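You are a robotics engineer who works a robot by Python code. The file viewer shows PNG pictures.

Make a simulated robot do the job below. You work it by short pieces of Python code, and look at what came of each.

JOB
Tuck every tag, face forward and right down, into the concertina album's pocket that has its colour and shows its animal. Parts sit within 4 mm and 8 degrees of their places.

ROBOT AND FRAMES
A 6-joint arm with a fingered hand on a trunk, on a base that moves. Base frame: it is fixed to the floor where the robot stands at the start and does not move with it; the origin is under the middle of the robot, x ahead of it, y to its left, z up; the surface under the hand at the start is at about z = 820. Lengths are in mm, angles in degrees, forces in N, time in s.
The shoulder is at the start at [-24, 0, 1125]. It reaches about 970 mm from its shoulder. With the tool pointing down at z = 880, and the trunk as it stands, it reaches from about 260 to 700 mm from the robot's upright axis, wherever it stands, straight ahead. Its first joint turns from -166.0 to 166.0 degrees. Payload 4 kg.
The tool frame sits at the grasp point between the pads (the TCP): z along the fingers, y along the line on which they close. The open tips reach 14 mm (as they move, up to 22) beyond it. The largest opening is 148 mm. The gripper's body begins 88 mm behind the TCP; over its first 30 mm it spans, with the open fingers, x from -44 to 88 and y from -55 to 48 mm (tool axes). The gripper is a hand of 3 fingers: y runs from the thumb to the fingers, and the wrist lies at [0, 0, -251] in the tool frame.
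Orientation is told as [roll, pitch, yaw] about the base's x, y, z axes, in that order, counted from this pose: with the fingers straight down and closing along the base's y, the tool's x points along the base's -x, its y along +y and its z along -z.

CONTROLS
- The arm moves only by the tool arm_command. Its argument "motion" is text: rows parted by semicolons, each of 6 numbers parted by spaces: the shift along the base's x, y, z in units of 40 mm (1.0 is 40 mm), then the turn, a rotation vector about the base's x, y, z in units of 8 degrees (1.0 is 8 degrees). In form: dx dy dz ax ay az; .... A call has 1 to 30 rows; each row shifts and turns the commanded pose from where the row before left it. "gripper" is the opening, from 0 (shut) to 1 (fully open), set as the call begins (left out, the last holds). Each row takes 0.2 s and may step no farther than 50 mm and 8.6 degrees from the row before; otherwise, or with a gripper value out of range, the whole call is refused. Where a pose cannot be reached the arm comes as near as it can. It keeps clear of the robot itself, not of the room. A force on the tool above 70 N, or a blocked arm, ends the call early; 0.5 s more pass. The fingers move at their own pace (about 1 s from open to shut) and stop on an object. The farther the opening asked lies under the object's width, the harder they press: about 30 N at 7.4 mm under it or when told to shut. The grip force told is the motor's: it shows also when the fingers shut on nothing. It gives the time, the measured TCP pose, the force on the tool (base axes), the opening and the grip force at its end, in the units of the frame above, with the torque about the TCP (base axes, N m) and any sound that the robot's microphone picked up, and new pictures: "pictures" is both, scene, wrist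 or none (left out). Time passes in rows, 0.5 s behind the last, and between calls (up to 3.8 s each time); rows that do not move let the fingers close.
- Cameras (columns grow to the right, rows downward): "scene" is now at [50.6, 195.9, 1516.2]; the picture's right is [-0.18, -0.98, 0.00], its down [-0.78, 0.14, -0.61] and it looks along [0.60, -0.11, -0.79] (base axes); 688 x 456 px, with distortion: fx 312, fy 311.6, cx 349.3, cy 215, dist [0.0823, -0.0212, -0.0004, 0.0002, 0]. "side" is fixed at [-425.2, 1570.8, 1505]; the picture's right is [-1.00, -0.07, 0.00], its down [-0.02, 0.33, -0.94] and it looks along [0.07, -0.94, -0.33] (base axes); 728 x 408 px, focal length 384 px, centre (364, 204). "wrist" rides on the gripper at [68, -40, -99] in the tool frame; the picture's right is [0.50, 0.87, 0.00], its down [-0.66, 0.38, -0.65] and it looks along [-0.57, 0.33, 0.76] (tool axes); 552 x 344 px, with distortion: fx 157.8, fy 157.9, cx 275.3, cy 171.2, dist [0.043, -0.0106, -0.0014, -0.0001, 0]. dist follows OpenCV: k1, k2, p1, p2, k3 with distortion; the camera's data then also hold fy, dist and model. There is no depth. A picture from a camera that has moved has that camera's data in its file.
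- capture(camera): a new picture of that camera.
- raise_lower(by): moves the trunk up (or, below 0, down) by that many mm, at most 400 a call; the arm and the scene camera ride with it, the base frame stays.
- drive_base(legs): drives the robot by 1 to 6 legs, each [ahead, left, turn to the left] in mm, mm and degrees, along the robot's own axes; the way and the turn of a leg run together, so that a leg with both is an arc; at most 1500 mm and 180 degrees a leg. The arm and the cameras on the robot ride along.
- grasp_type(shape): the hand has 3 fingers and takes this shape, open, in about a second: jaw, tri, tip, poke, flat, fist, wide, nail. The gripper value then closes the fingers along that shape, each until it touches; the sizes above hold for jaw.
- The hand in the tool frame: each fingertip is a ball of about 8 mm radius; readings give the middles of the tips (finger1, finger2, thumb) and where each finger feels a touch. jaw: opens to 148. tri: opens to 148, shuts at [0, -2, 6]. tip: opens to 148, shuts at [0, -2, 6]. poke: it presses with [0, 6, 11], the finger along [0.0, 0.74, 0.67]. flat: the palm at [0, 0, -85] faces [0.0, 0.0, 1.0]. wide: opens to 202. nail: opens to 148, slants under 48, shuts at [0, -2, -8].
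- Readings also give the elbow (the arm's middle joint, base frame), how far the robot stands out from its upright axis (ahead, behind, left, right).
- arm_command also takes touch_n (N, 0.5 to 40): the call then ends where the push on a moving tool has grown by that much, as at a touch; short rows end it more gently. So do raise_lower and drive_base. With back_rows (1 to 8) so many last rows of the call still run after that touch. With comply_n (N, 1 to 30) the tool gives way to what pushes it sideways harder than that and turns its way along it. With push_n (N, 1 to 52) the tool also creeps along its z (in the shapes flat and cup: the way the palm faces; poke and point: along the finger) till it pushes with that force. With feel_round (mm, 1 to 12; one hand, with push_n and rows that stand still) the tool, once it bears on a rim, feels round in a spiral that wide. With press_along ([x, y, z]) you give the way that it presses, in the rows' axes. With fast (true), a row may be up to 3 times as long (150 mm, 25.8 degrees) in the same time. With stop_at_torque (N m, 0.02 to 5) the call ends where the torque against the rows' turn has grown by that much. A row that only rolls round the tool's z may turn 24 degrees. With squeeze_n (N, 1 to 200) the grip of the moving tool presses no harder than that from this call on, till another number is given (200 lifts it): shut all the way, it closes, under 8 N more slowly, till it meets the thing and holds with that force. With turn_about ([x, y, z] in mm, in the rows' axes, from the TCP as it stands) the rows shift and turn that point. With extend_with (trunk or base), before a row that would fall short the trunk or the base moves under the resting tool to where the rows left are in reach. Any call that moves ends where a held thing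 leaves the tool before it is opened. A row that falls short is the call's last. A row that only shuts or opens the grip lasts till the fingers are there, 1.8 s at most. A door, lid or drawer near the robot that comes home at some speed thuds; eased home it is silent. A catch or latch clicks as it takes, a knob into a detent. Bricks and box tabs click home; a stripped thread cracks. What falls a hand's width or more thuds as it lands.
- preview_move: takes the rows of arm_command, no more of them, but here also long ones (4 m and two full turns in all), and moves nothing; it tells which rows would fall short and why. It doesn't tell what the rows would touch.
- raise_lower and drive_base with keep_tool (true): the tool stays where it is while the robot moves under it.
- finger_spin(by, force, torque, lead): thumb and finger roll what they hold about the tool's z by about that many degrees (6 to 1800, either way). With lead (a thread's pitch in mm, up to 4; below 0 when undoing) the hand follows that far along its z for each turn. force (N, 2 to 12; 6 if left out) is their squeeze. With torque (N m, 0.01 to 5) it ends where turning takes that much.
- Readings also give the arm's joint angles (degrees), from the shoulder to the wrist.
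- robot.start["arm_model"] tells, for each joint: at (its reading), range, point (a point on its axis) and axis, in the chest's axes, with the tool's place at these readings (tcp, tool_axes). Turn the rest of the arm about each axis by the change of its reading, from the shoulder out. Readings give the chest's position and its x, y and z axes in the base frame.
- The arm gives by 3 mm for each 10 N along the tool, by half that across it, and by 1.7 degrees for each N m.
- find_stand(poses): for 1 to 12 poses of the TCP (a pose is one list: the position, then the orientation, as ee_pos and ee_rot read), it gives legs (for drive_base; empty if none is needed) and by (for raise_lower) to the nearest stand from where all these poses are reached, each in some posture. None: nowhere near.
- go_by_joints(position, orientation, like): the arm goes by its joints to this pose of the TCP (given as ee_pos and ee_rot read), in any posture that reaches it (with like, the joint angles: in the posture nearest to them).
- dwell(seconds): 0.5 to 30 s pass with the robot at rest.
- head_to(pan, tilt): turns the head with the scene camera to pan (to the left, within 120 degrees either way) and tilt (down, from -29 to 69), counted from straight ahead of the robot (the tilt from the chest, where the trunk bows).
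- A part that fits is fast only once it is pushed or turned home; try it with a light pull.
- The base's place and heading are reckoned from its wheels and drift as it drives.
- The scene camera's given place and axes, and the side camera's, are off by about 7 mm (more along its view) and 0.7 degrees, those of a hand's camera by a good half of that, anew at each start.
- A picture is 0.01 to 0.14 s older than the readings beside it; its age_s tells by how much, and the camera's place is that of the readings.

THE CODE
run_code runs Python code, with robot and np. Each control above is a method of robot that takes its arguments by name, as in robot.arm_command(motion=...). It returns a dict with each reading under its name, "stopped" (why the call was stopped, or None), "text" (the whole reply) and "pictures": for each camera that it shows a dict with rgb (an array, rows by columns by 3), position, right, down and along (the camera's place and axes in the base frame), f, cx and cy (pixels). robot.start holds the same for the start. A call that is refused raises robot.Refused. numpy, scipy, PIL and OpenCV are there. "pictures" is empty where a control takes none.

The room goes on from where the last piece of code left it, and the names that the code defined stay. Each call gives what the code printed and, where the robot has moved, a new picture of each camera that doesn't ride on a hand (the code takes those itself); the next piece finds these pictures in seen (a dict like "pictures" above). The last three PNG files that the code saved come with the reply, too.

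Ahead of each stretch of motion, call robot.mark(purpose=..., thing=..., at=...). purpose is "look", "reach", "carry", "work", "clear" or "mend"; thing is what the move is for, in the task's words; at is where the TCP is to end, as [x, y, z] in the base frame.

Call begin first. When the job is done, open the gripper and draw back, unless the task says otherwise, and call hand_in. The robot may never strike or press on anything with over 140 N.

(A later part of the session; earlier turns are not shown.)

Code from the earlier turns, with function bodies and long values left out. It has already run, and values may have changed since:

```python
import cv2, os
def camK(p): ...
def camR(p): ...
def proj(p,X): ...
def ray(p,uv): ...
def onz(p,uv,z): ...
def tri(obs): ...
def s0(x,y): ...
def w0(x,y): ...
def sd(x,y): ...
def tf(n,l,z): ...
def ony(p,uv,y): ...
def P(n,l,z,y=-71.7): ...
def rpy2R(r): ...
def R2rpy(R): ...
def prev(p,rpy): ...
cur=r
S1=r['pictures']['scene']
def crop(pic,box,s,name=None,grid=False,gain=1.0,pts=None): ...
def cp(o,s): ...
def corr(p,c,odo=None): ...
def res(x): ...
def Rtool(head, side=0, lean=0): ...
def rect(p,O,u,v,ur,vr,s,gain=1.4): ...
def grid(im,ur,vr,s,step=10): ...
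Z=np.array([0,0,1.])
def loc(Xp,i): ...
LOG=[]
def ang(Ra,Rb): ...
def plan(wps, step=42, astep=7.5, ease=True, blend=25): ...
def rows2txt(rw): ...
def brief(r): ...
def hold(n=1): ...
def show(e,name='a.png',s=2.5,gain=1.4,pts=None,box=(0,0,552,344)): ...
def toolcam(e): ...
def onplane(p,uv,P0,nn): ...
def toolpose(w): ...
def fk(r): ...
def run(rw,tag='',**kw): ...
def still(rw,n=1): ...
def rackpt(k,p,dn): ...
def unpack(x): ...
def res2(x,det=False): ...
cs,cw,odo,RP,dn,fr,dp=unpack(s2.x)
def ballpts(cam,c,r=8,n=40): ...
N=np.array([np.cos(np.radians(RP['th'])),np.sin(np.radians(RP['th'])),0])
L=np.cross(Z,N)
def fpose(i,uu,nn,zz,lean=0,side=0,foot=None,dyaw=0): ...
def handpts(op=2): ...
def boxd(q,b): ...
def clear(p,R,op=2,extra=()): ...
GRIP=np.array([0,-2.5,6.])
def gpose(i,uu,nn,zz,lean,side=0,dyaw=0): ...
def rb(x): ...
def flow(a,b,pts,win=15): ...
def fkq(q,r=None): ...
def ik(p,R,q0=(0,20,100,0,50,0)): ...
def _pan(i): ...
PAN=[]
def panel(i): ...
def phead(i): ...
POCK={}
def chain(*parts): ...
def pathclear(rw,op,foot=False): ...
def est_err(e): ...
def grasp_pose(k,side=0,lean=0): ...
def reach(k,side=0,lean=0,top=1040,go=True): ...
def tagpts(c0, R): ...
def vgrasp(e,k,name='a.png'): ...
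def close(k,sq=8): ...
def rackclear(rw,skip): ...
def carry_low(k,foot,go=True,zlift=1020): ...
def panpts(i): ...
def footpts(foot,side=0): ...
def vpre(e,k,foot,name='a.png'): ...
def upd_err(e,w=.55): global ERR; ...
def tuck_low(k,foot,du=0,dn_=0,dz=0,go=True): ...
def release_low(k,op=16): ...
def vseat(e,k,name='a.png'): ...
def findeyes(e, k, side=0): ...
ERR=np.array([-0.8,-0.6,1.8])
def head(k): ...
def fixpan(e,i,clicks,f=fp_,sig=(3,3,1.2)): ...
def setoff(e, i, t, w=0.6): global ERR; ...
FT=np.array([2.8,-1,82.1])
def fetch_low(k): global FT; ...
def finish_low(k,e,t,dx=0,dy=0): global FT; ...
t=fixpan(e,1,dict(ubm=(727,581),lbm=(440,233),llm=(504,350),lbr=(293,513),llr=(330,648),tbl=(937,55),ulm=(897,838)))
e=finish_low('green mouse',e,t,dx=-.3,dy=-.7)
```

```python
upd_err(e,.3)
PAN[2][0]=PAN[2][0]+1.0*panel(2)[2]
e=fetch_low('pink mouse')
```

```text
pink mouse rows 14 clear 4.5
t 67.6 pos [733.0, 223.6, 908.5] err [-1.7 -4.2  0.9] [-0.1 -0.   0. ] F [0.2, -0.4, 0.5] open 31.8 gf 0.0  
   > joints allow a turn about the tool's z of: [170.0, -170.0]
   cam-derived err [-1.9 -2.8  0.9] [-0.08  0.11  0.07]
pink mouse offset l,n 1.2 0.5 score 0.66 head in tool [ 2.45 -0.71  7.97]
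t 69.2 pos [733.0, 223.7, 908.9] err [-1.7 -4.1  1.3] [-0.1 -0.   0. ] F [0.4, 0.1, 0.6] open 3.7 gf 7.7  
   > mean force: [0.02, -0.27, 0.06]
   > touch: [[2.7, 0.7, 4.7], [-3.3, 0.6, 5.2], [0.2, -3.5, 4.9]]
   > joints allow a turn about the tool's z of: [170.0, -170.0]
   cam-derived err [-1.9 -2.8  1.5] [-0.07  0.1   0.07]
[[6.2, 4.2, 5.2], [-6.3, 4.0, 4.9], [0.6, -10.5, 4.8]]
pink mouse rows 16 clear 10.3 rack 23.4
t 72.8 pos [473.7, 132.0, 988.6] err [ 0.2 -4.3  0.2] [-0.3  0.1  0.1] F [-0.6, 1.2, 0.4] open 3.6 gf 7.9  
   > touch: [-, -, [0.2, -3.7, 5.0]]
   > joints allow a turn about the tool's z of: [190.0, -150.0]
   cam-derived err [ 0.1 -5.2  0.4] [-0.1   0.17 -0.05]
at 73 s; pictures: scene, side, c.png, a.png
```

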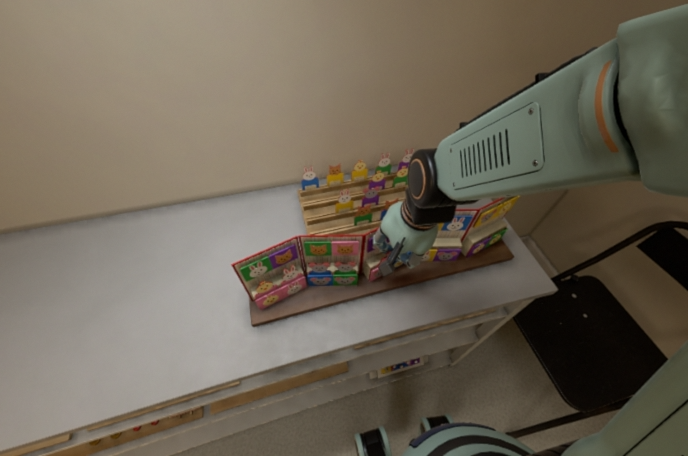

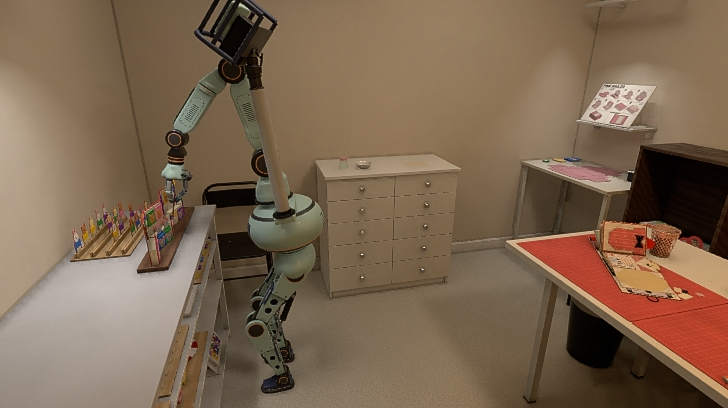

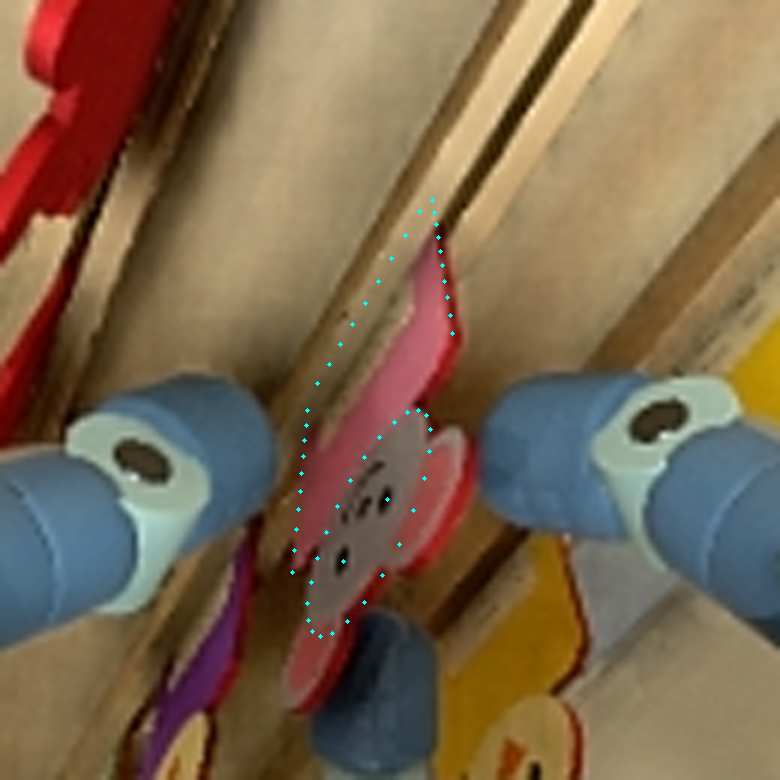

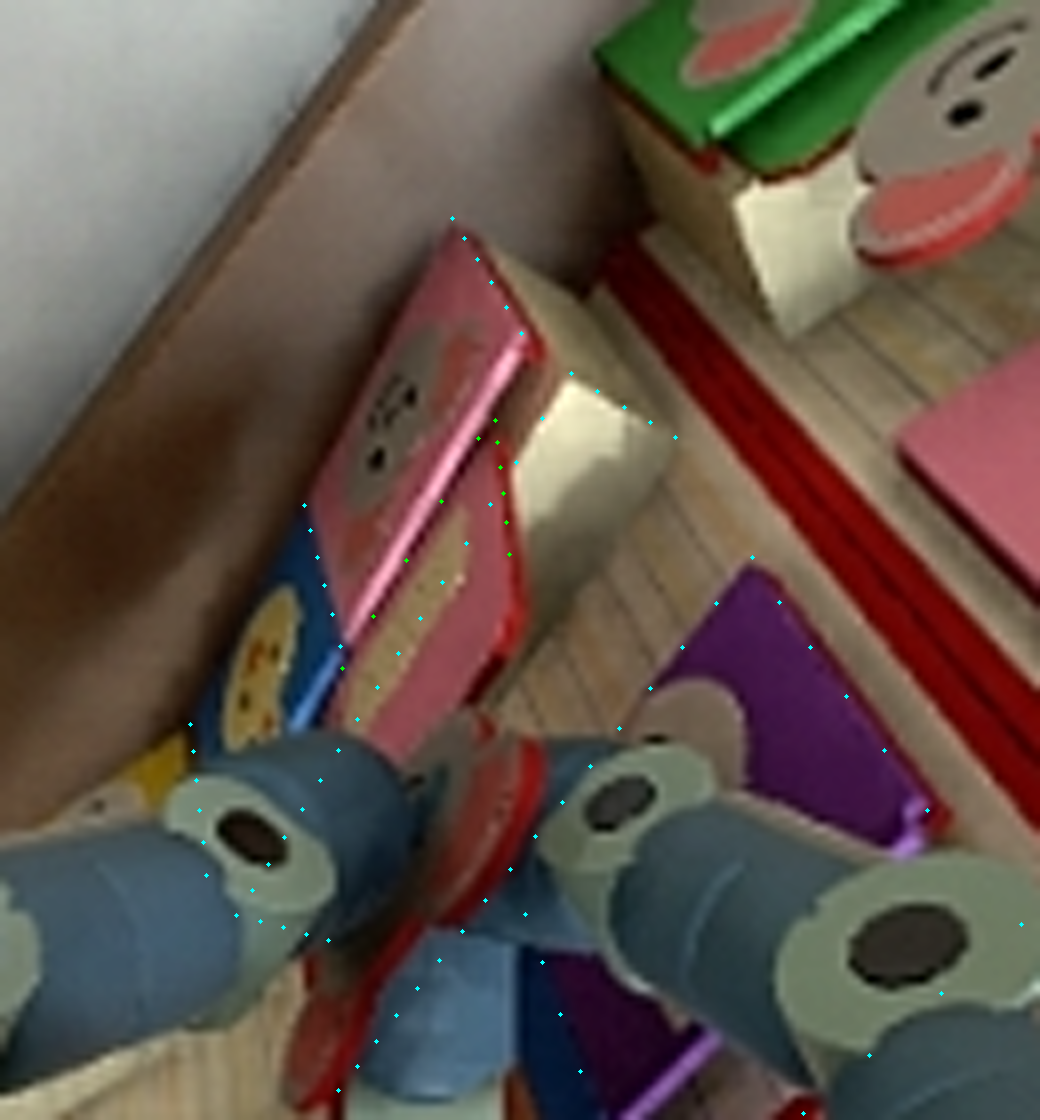

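```python
EM=np.array([-0.6,-2.0,1.2])
def setoff(e,i,t,w=.6):
    global ERR
    O,u,n=panel(i); sh=t[0]*u+t[1]*n
    rel=(e['cp']-e['cmd'][0])-sh-t[2]*Z
    now=(e['p']+e['cp'])/2-e['cmd'][0]
    d=(now-rel)*[1,1,0]
    PAN[i][0]=O+w*d
    ERR=np.r_[(rel+w*d)[:2],.5*rel[2]+.5*now[2]]+.3*(EM-now)
    print('page moved',(w*d@u).round(1),(w*d@n).round(1),'ERR',ERR)
t=fixpan(e,2,dict(tfl=(570,381),tbl=(678,440),ubl=(750,562),lbl=(456,226),llm=(343,646),lbm=(306,512),ull=(920,803),lll=(518,340)))
e=finish_low('pink mouse',e,t,dx=-.3,dy=0)
```

```text
panel shift u,n,z [ 0.85  1.24 -1.57] res {'tfl': [-0.1, -0.1], 'tbl': [-0.3, 0.2], 'ubl': [-0.1, 0.0], 'lbl': [-0.5, 0.0], 'llm': [-0.1, 0.2], 'lbm': [0.1, -0.6], 'ull': [0.4, 0.1], 'lll': [0.4, -0.1]}
page moved 0.3 0.9 ERR [-0.7  -4.11  1.42]
grip path [[-27.8, -48.8, 975.0], [-27.8, -44.9, 970.3], [-27.8, -41.7, 967.0], [-27.8, -36.0, 962.3], [-27.8, -35.0, 957.9]] clear 6.0 2.6
t 74.5 pos [485.4, 144.1, 963.4] err [-0.7 -2.4  0.5] [-0.1  0.   0.1] F [0.1, -0.2, -0.4] open 3.6 gf 8.3  
   > touch: [-, -, [0.5, -3.6, 5.4]]
   > joints allow a turn about the tool's z of: [200.0, -140.0]
   cam-derived err [ 0.4 -2.4  2.3] [-0.12  0.06  0.16]
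grip now [-29.2  -34.14 956.92] [-28.65 -33.21 958.72]
t 75.7 pos [484.8, 144.1, 1007.9] err [-0.5 -1.9  1. ] [-0.3 -0.2 -0. ] F [0.2, 0.2, 0.1] open 15.8 gf 0.1  
   > joints allow a turn about the tool's z of: [190.0, -150.0]
   cam-derived err [-1.8 -0.9  0.5] [-0.05 -0.05  0.02]
at 76 s; pictures: scene, side, b.png, a.png
```

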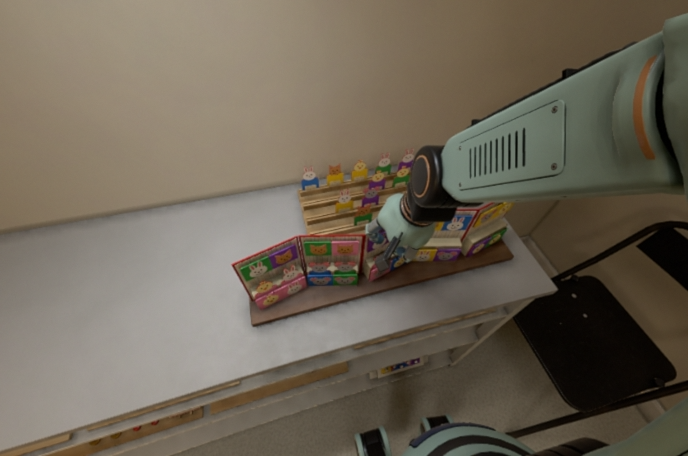

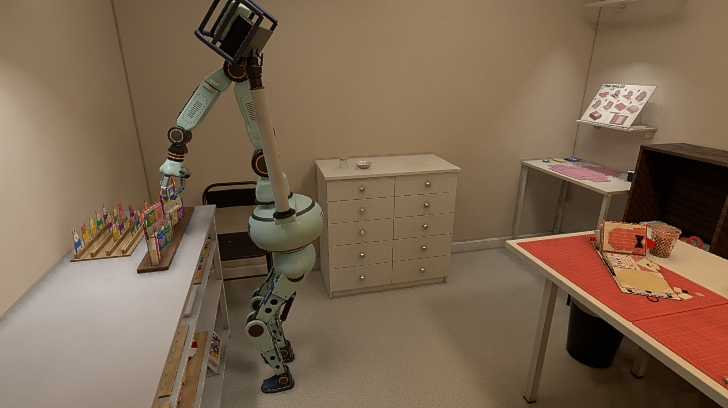

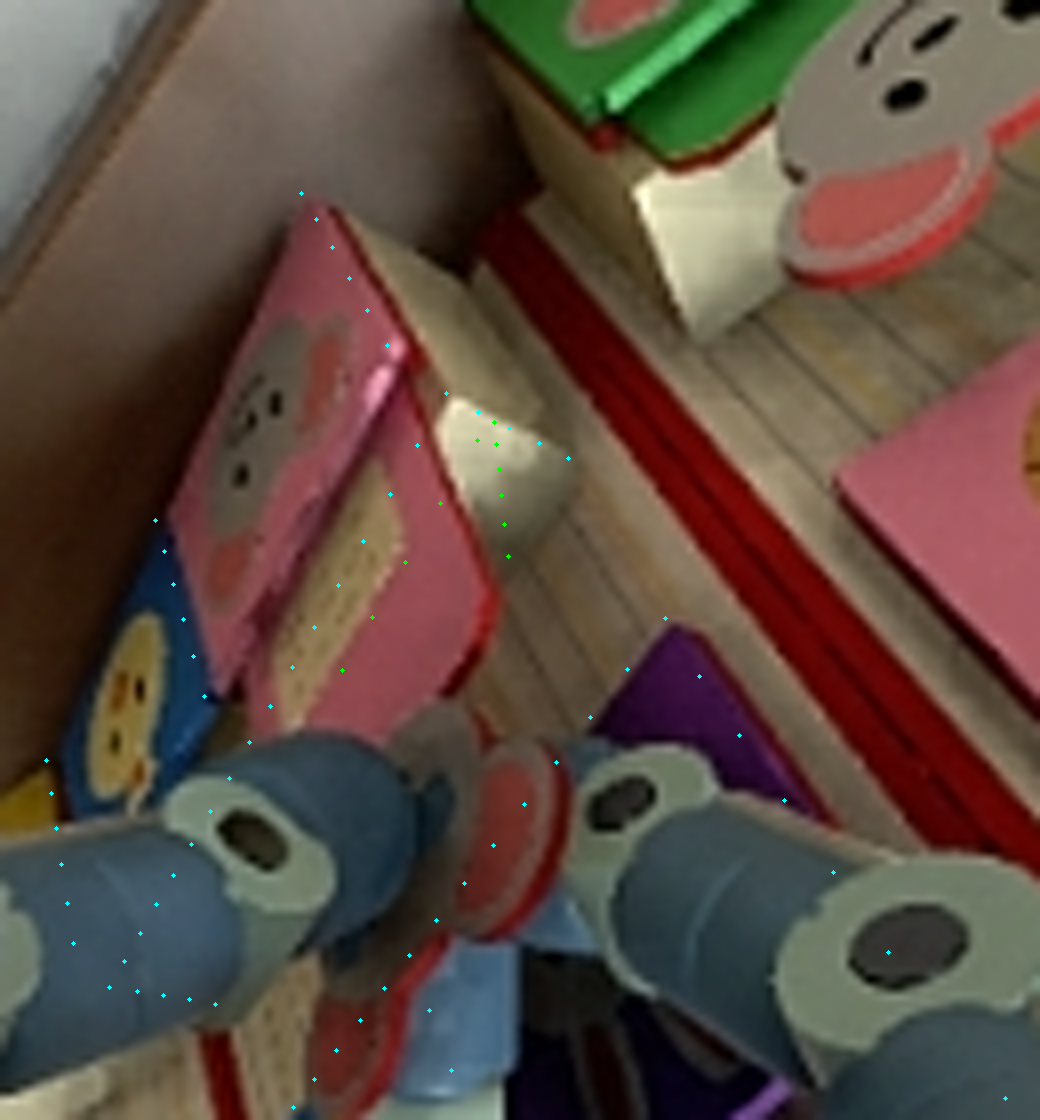

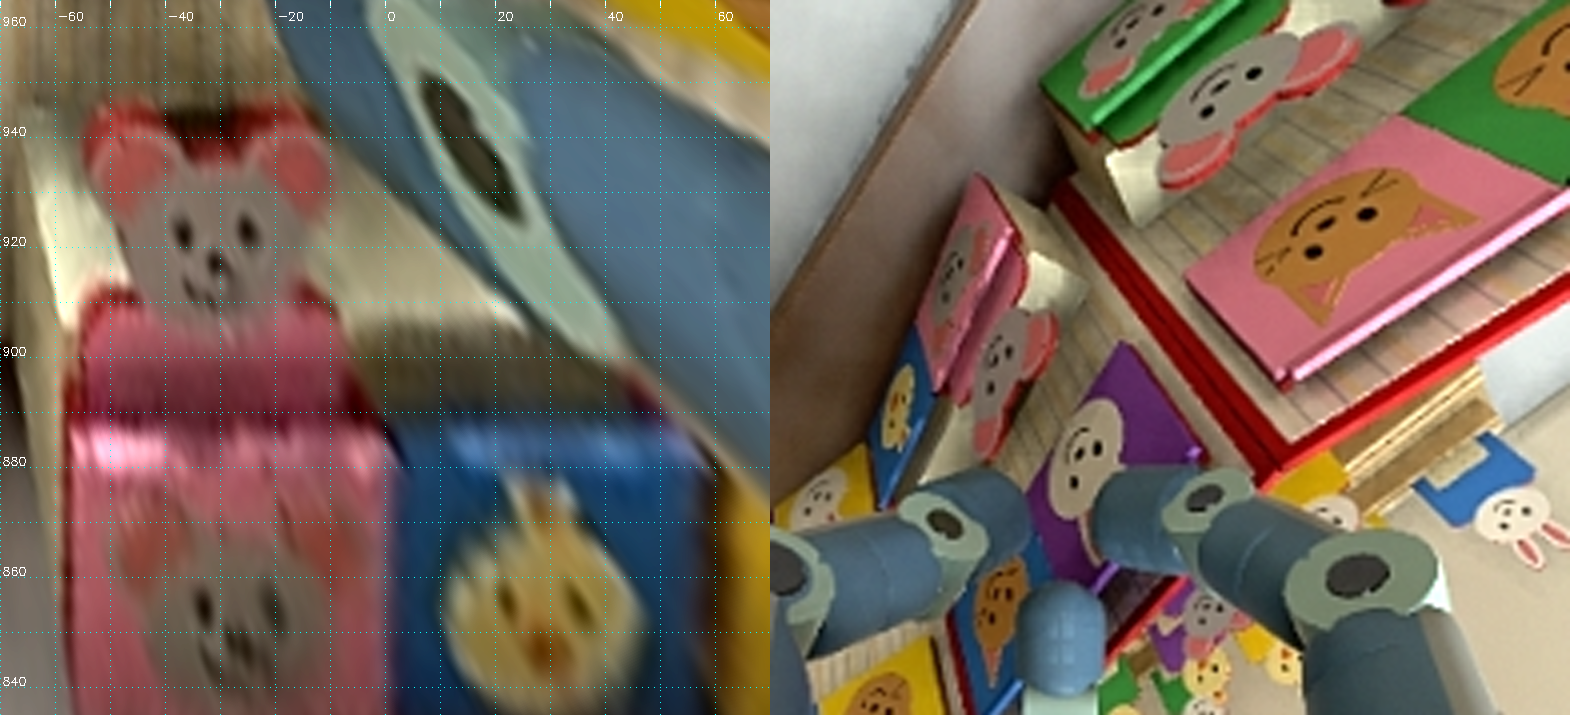

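```python
def setoff(e,i,t,w=.7):
    global ERR
    O,u,n=panel(i); sh=t[0]*u+t[1]*n
    rel=(e['cp']-e['cmd'][0])-sh-t[2]*Z
    now=(e['p']+e['cp'])/2-e['cmd'][0]
    d=(now-rel)*[1,1,0]
    PAN[i][0]=O+w*d
    ERR=np.r_[(rel+w*d)[:2],.5*rel[2]+.5*now[2]]+.55*(EM-now)
    print('page moved',(w*d@u).round(1),(w*d@n).round(1),'ERR',ERR)
ERR=EM.copy()
def head(k): return rackpt(k,RP,dn*0)+0.3*N+2.0*L
e=fetch_low('blue chick')
```

```text
blue chick rows 14 clear 6.8
t 78.9 pos [703.4, -11.1, 906.6] err [-0.5 -1.5 -0.8] [-0.2  0.3  0.2] F [0.2, -0.4, 0.6] open 31.3 gf 0.0  
   > joints allow a turn about the tool's z of: [190.0, -150.0]
   cam-derived err [-1.  -2.   0.5] [-0.11  0.19  0.21]
blue chick offset l,n -0.2 1.8 score 0.6 head in tool [-0.42 -0.67  7.  ]
t 80.8 pos [703.2, -11.0, 906.1] err [-0.7 -1.4 -1.3] [-0.2  0.3  0.2] F [0.3, 0.6, -0.7] open 1.0 gf 8.1  
   > mean force: [0.23, 0.07, 0.23]
   > touch: [[3.3, 1.3, 6.7], [-2.9, 0.6, 5.8], [0.2, -4.1, 5.7]]
   > joints allow a turn about the tool's z of: [190.0, -150.0]
   cam-derived err [-1.2 -1.9  0.1] [-0.12  0.18  0.19]
[[5.0, 3.5, 5.6], [-5.5, 3.4, 6.0], [-0.1, -8.5, 6.1]]
blue chick rows 15 clear 10.1 rack 20.3
t 84.2 pos [503.1, 89.5, 987.4] err [ 0.6 -2.4 -0.4] [-0.3  0.1  0.1] F [-0.8, 0.3, -0.4] open 0.2 gf 7.5  
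   > touch: [[3.5, 0.4, 6.3], [-4.1, -0.7, 6.5], [0.0, -3.5, 5.9]]
   > joints allow a turn about the tool's z of: [200.0, -140.0]
   cam-derived err [ 0.  -1.9  0.5] [-0.07  0.    0.1 ]
at 84 s; pictures: scene, side, c.png, a.png
```

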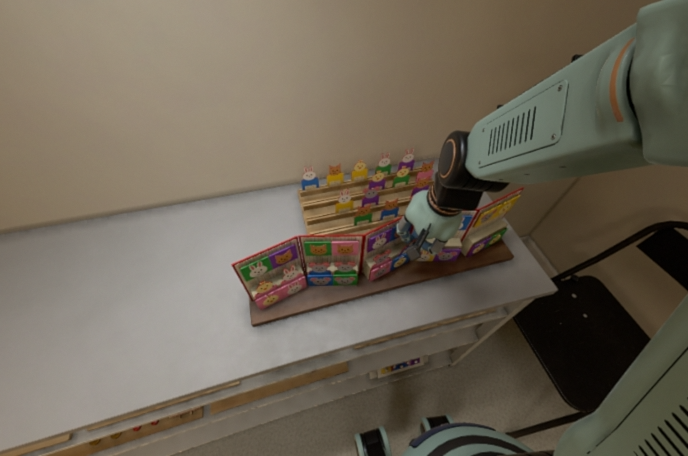

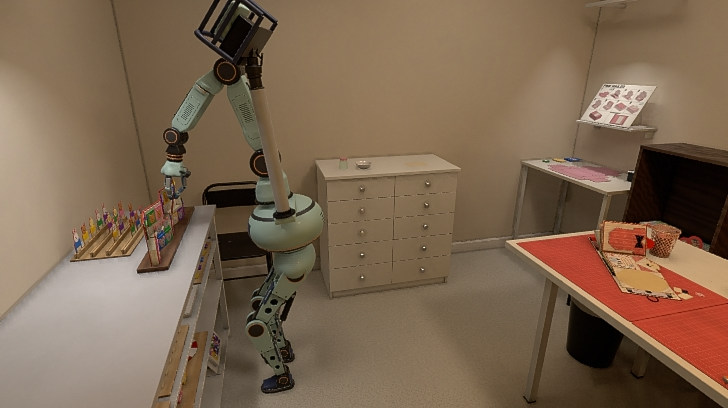

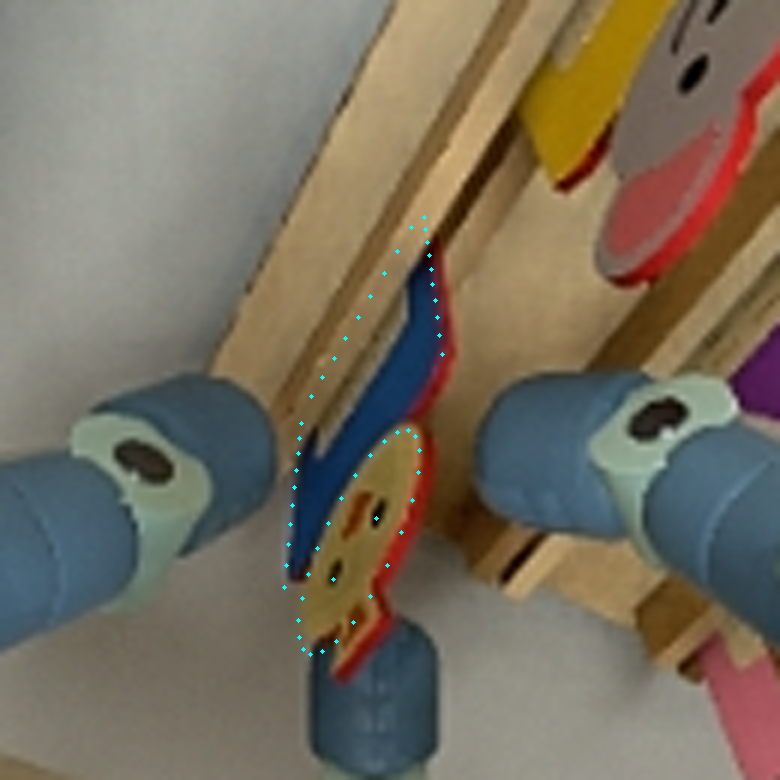

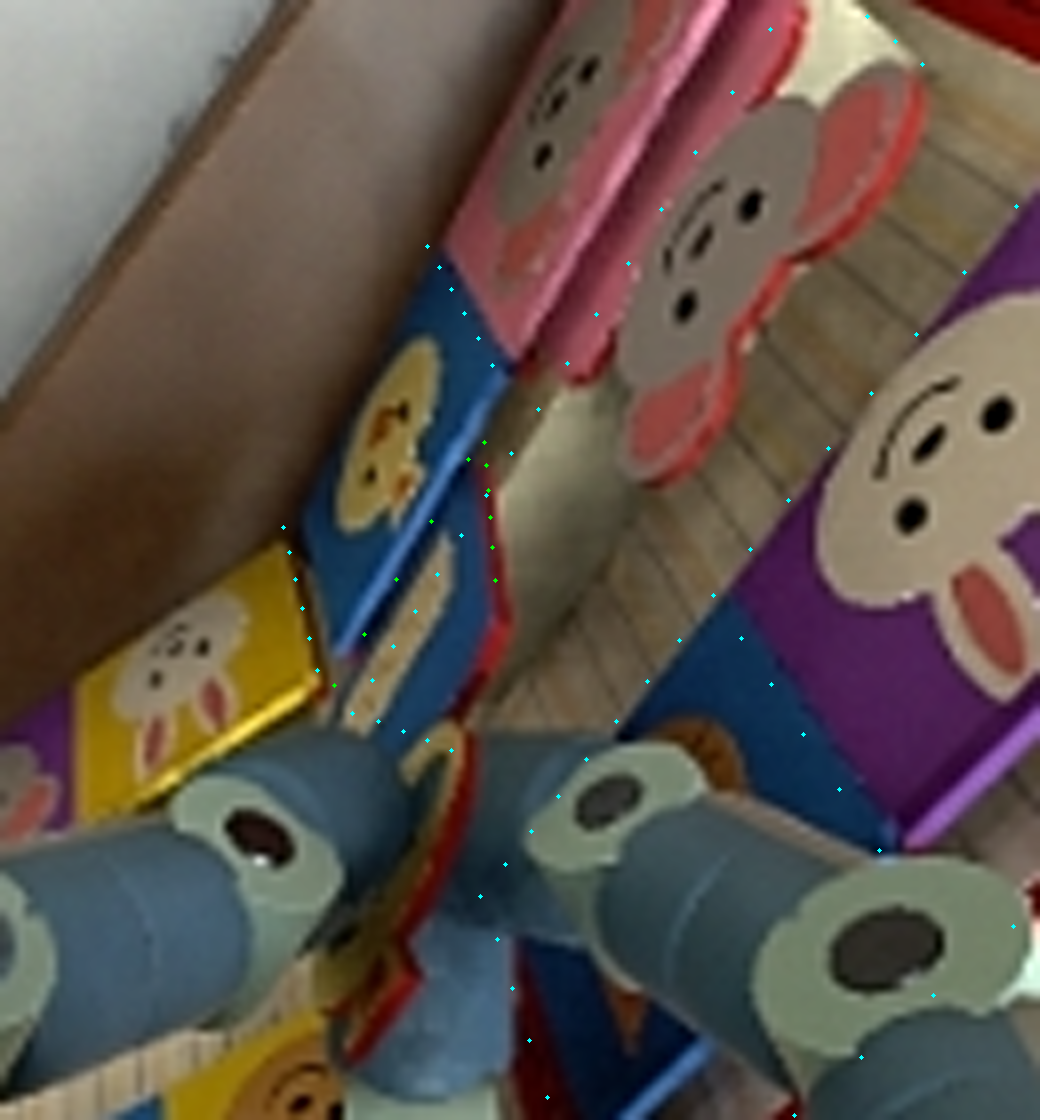

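```python
t=fixpan(e,2,dict(ubm=(733,591),lbm=(444,251),llm=(513,365),lbr=(303,523),llr=(342,653),ulm=(902,843)))
e=finish_low('blue chick',e,t,dx=-.3,dy=0)
```

```text
panel shift u,n,z [-1.14  3.35 -1.14] res {'ubm': [0.2, 0.3], 'lbm': [0.3, -0.5], 'llm': [-0.0, 0.0], 'lbr': [-0.1, -0.0], 'llr': [-0.8, 1.7], 'ulm': [-0.0, -0.2]}
page moved -0.6 2.4 ERR [-0.93 -2.83  1.5 ]
grip path [[27.8, -48.6, 974.0], [27.8, -44.7, 969.4], [27.8, -41.5, 966.1], [27.8, -36.0, 961.3], [27.8, -35.0, 956.9]] clear 3.0 -2.2
t 86.3 pos [515.3, 99.3, 964.5] err [-1.2 -3.3  2.6] [-0.5  0.   0.1] F [0.6, 0.1, -0.3] open 1.8 gf 8.0 STOP stopped in row 5: the force on the tool changed by as much as was asked; the commanded pose now lies on the row's line, as far along as the tool got
   > touch: [-, -, [-0.1, -4.1, 7.8]]
   > joints allow a turn about the tool's z of: [220.0, -120.0]
   > stopped in row 5: the force on the tool changed by as much as was asked; the commanded pose now lies on the row's line, as far along as the tool got
   cam-derived err [ 0.3  1.4 -0.9] [ 0.09 -0.03 -0.11]
grip now [ 28.11 -35.51 958.03] [ 27.06 -34.47 957.12]
not released
at 86 s; pictures: scene, side, b.png
```

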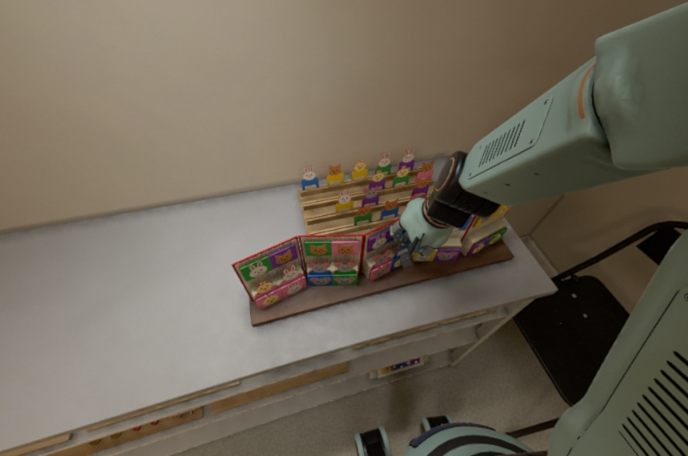

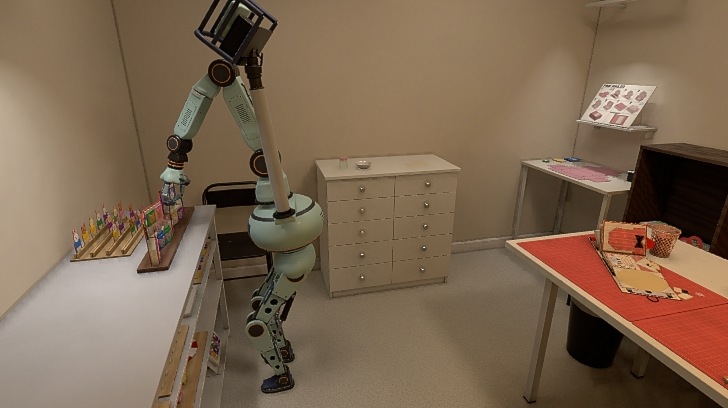

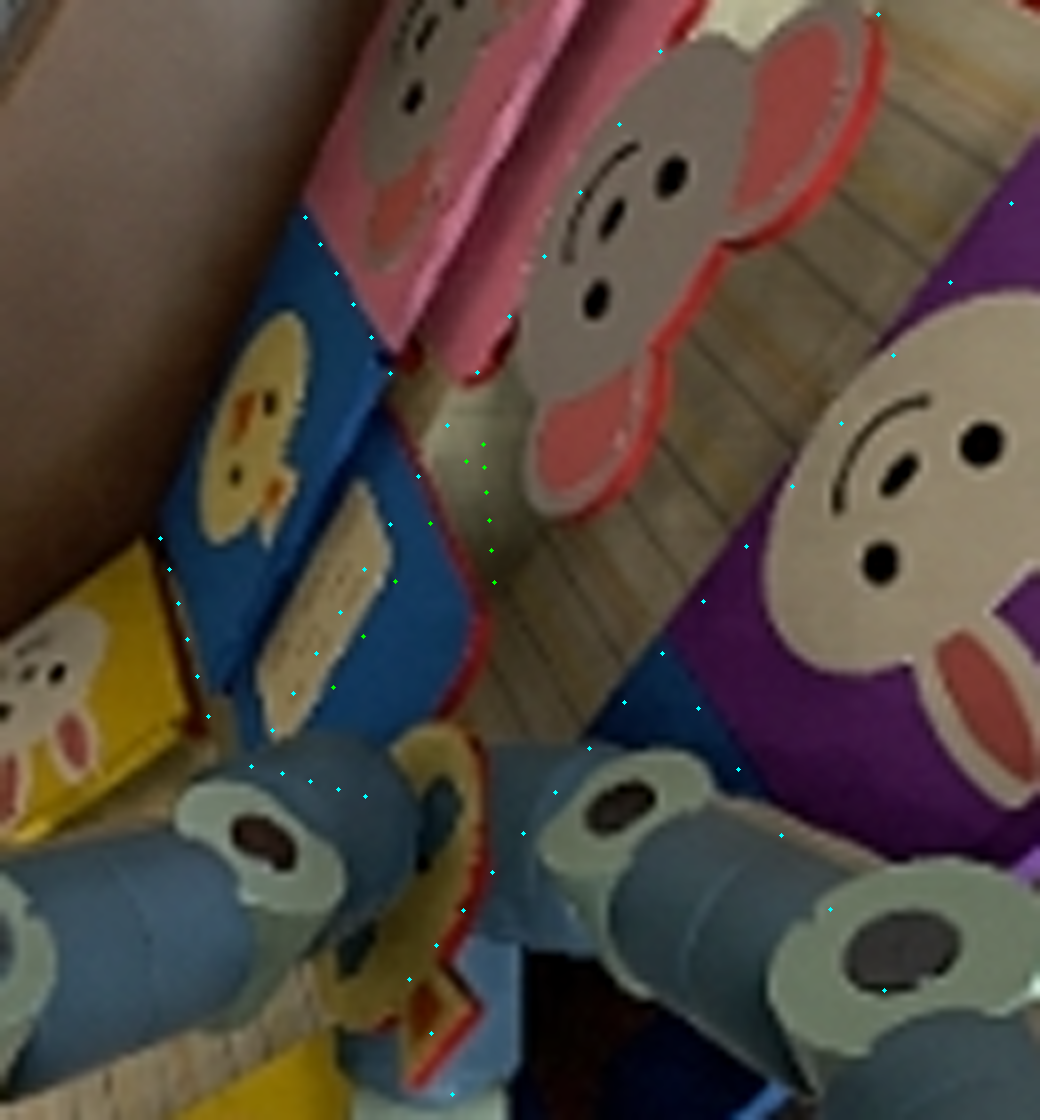

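```python
t=fixpan(e,2,dict(ubm=(668,627),lbm=(305,197),llm=(395,355),lbr=(160,522),llr=(222,692)))
t3=fixpan(e,3,dict(lbl=(140,537),lll=(192,718)))
pe=[x for x in LOG if x['tag']=='p:blue chick'][0]
fixpan(pe,2,dict(ubm=(733,591),lbm=(444,251),llm=(513,365),lbr=(303,523),llr=(342,653),ulm=(902,843)))
fixpan(pe,3,dict(lbl=(283,540),lll=(318,680),lbm=(77,683)))
print(loc(e['cp']+e['cR']@GRIP,2)-t)
for i in range(4):
    O,u,n=panel(i); O2,u2,n2=panel(i+1); d=(O2-65*u2-3*n2)-(O+65*u-3*n); print(i,np.array([d@N,d@L]))
pts2=[(253,323),(318,279),(343,279),(260,268),(487,238),(512,258),(238,382),(203,410)]
for x in LOG:
    if x['tag'] in('g:pink rabbit','g:blue mouse','g:pink mouse','p:blue chick','i:blue chick'): print(x['tag'],flow(S1,x['s'],pts2).ravel().round(1))
```

```text
panel shift u,n,z [-2.07 -0.14 -1.51] res {'ubm': [-0.0, 0.3], 'lbm': [0.5, 0.0], 'llm': [-0.1, -0.5], 'lbr': [0.6, -0.4], 'llr': [-1.4, 0.8]}
panel shift u,n,z [-1.93  0.99  0.22] res {'lbl': [0.4, 0.1], 'lll': [-0.4, -0.1]}
panel shift u,n,z [-0.57  0.98 -1.19] res {'ubm': [0.2, 0.3], 'lbm': [0.3, -0.5], 'llm': [0.0, 0.1], 'lbr': [-0.1, -0.0], 'llr': [-0.7, 1.7], 'ulm': [-0.0, -0.2]}
panel shift u,n,z [-1.36  3.35 -0.36] res {'lbl': [0.2, -0.2], 'lll': [0.1, 0.1], 'lbm': [-0.5, 0.2]}
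[ 28.81 -34.33 958.63]
0 [1.88 2.08]
1 [2.64 1.42]
2 [-3.74  2.24]
3 [0.67 0.31]
g:pink rabbit [  0.1   0.7   0.    0.7   0.    0.6  -0.    0.7 -26.6  10.2 -27.8   6.5  -0.1   0.1  -0.    0. ]
g:blue mouse [  0.2   0.7  -0.    0.7   0.1   0.6  -0.    0.7  29.6  71.3 -15.2 -12.2  -0.1   0.1  -0.1   0.1]
g:pink mouse [  0.2   0.7  -0.6   0.5 -16.4   0.8   0.    0.6  45.   89.3 -72.4 -80.5  -0.    0.   -0.    0.1]
p:blue chick [  0.1   0.7  -0.5   0.5 -23.6   1.1  -0.1   0.6   0.1   0.   -1.5  -0.3   0.    0.   -0.1   0.1]
i:blue chick [  0.1   0.7  -0.4   0.5 -23.6   1.1  -0.1   0.6   0.1   0.   -1.3  -0.4   0.1  -0.    0.   -0. ]
at 86 s; pictures: none, as the robot has not moved
```

```python
for i,(du,dn_) in {2:(-1.0,-.3),3:(-1.5,2.2),4:(-1.5,1.8)}.items():
    O,u,n=panel(i); PAN[i][0]=O+du*u+dn_*n
e=release_low('blue chick',op=13); vseat(e,'blue chick')
```

```text
t 87.6 pos [516.4, 99.4, 1007.0] err [ 1.9  0.6 -1.5] [ 0.1 -0.1 -0.1] F [-0.5, -0.5, -0.5] open 12.9 gf 0.0  
   > joints allow a turn about the tool's z of: [210.0, -130.0]
   cam-derived err [ 1.8  1.  -0.7] [ 0.12 -0.06 -0.1 ]
at 88 s; pictures: scene, side, a.png
```

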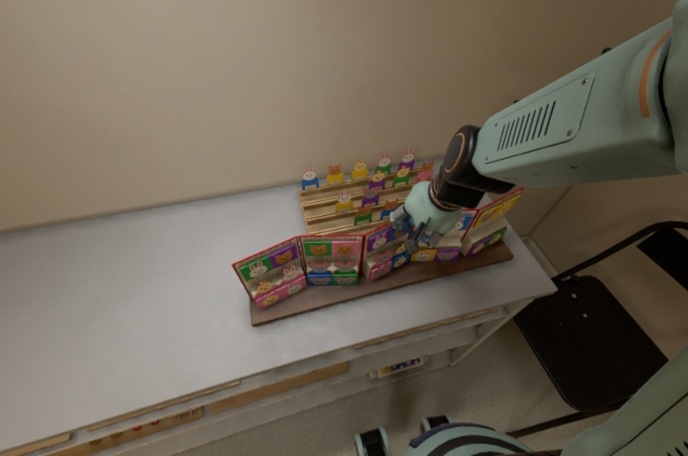

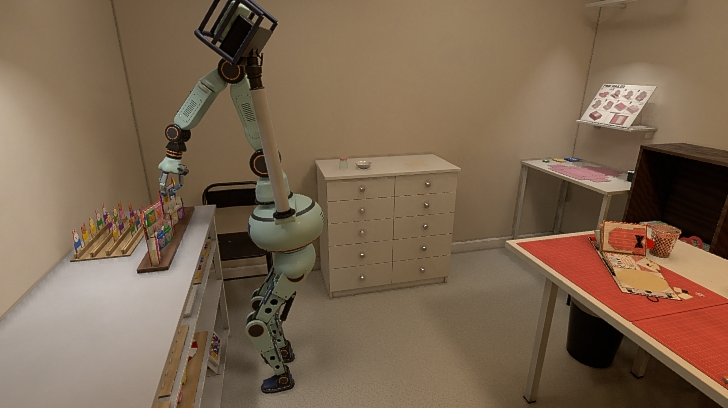

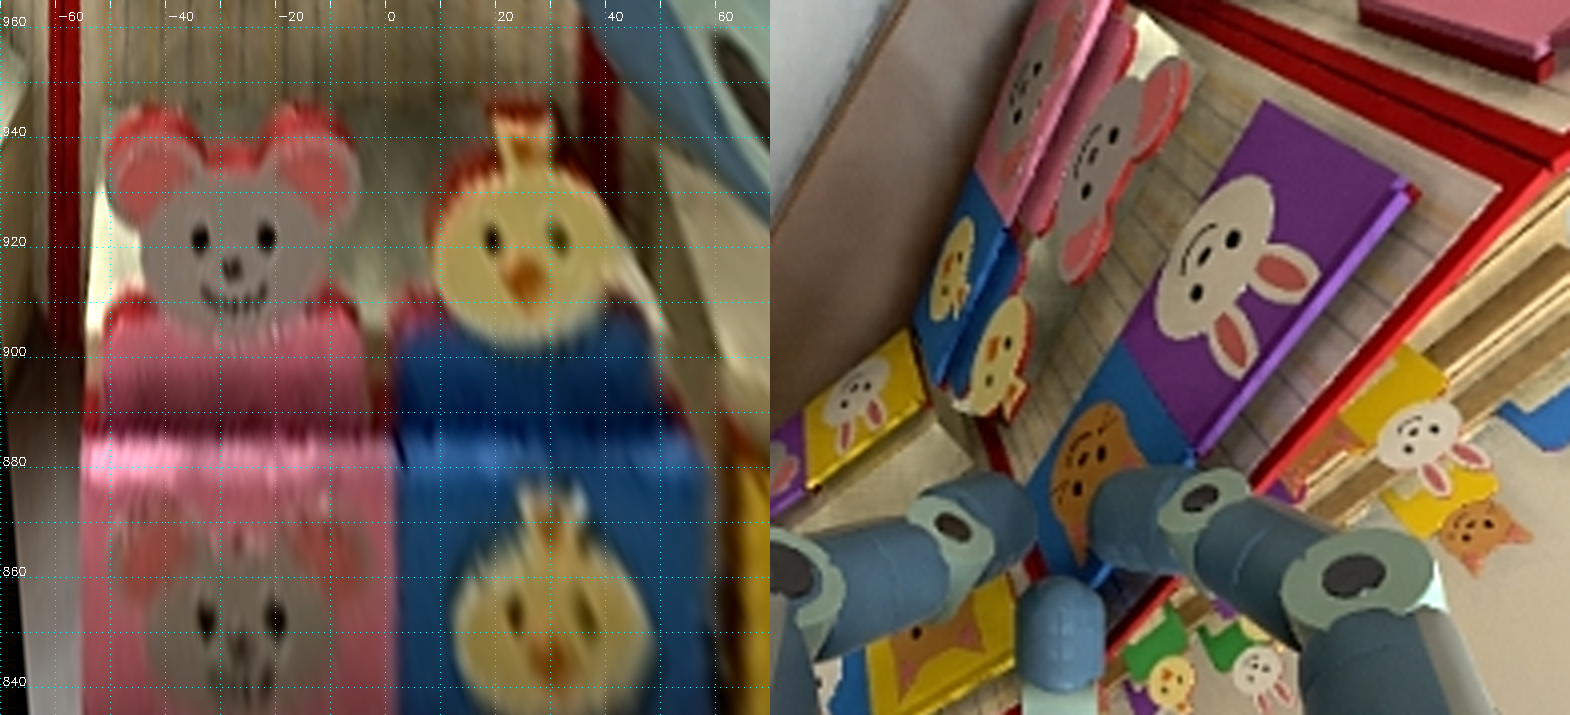

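```python
def calc_EM():
    global EM
    xs=[]
    for x in LOG[::-1]:
        if 'cp' in x and not x['tag'].startswith('c:'): xs.append((x['p']+x['cp'])/2-x['cmd'][0])
        if x['r']['stopped'] or len(xs)>=12: break
    EM=np.mean(xs,0); return EM
print(calc_EM()); ERR=EM.copy()
def tuck_low(k,foot,du=0,dn_=0,dz=0,go=True):
    i,uu,up=POCK[k]; uu+=du; O,u,n=panel(i); sh=dn_*n+dz*Z-ERR
    gr=np.array([foot[0],-2.5,6.]); H=foot[2]-6
    w=[fpose(i,uu,-31.5,901,12,foot=foot),fpose(i,uu,-27,896.5,12.5,foot=foot),fpose(i,uu,-22.5,893.5,13.5,foot=foot),
       fpose(i,uu,-36.5,892.5-5+H-.7,16,foot=gr),fpose(i,uu,-35.5,892.5-9+H-.6,18,foot=gr)]
    print('clear',clear(*w[-1]),clear(*w[-1],op=14))
    if not go: return
    e=run([(p+sh,R) for p,R in w],'i:'+k,touch_n=3.5)
    print('grip now',loc(e['p']+e['R']@gr,i),loc(e['cp']+e['cR']@gr,i))
    return e
def finish_low(k,e,t,dx=0,dy=0):
    global FT,ERR
    calc_EM(); setoff(e,POCK[k][0],t); FT=FT+[dx,dy,0]
    e=tuck_low(k,FT); vpre(e,k,FT,'b.png')
    if cur['stopped'] or np.linalg.norm(cur['ft_force'])>2.6: print('not released'); return e
    e=release_low(k,op=14); vseat(e,k); ERR=calc_EM().copy(); return e
e=fetch_low('yellow rabbit')
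```

```text
[ 1.01  0.78 -0.77]
yellow rabbit rows 12 clear 5.3
t 90.5 pos [673.0, 243.8, 909.6] err [ 0.9 -0.4  0.3] [ 0.  -0.1 -0.1] F [-0.3, 0.6, -0.4] open 31.9 gf 0.0  
   > joints allow a turn about the tool's z of: [160.0, -170.0]
   cam-derived err [1.6 0.2 1. ] [-0.08 -0.09 -0.06]
yellow rabbit offset l,n 0.1 0.1 score 0.63 head in tool [ 0.81 -2.38  9.07]
t 92.0 pos [673.0, 243.4, 909.2] err [ 0.9 -0.8 -0.1] [ 0.  -0.1 -0.1] F [-0.1, -0.3, 0.0] open 0.5 gf 6.4  
   > mean force: [0.19, -0.19, 0.32]
   > touch: [[5.2, 0.2, 6.1], [-4.6, -1.2, 6.7], [0.4, -4.3, 6.7]]
   > joints allow a turn about the tool's z of: [160.0, -170.0]
   cam-derived err [ 1.7 -0.2  0.7] [-0.07 -0.1  -0.05]
[[8.6, 4.7, 5.4], [-6.5, 5.6, 7.0], [-0.3, -10.5, 7.5]]
Traceback (most recent call last):
  File "code64", line 26, in <module>
    e=fetch_low('yellow rabbit')
  File "code56", line 7, in fetch_low
    assert 0.5<cur['opening']<4 and 'touch' in cur
           ^^^^^^^^^^^^^^^^^^^^^^^^^^^^^^^^^^^^^^^
AssertionError
at 92 s; pictures: scene, side, c.png
```

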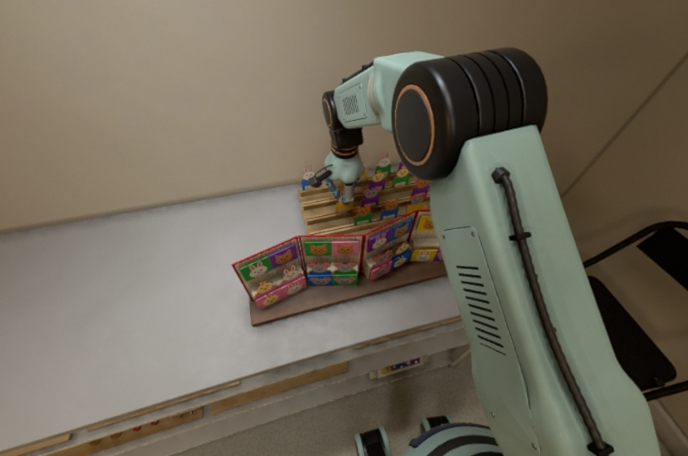

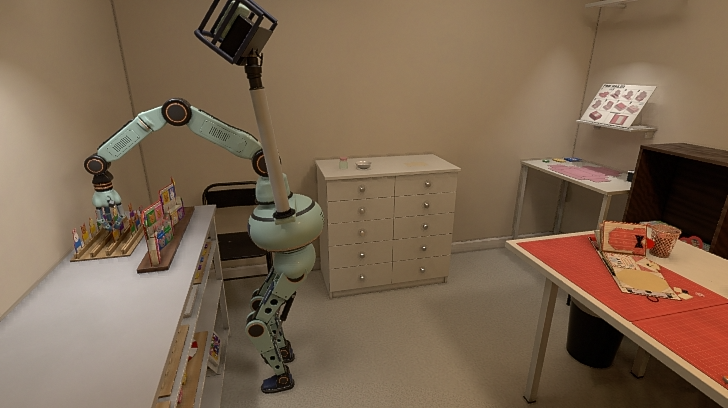

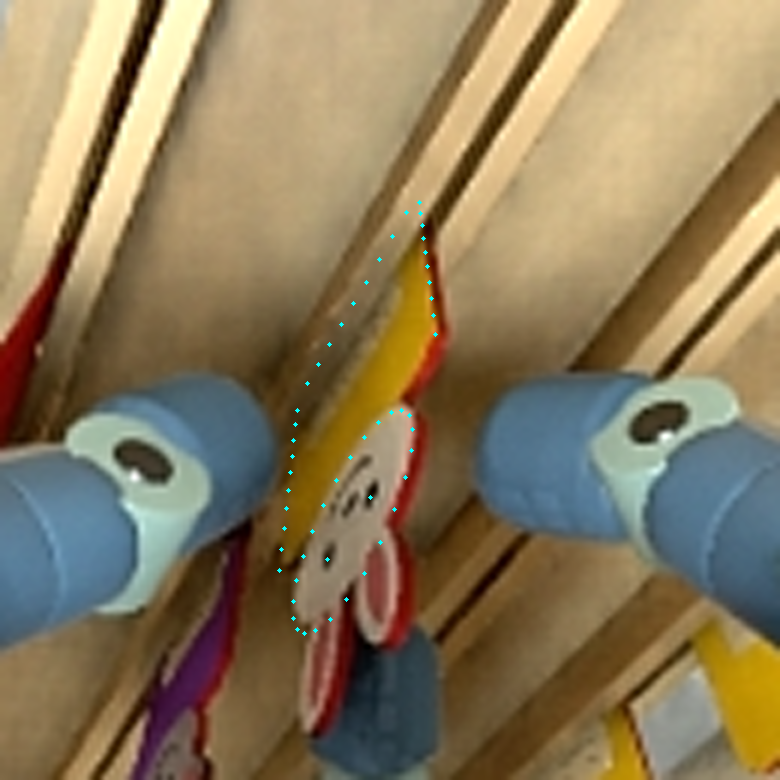

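```python
def fetch_low(k):
    global FT
    e=reach(k); hq,fq=findeyes(e,k); os.replace('a.png','c.png')
    assert not cur['stopped'] and abs(hq[0])<5 and abs(hq[1]+2.5)<3.2 and abs(hq[2]-8)<3.5,hq
    e=close(k)
    assert cur['opening']<5 and 'touch' in cur and cur['gripper_force']>5
    FT=np.array([fq[0]+.1,-1,fq[2]])
    e=carry_low(k,FT); vpre(e,k,FT); return e
FT=np.array([0.9,-1,83.0]); ERR=calc_EM().copy()
e=carry_low('yellow rabbit',FT); vpre(e,'yellow rabbit',FT)
```

```text
yellow rabbit rows 16 clear 14.4 rack 21.6
t 95.6 pos [516.7, 47.1, 987.8] err [ 0.8  1.5 -2.9] [0.2 0.3 0. ] F [-0.2, 0.1, -0.4] open 0.1 gf 7.8  
   > touch: [[4.0, 1.6, 6.1], -, [0.3, -3.2, 6.0]]
   > joints allow a turn about the tool's z of: [170.0, -170.0]
   cam-derived err [ 1.4  2.3 -2.2] [0.22 0.22 0.  ]
at 96 s; pictures: scene, side, a.png
```

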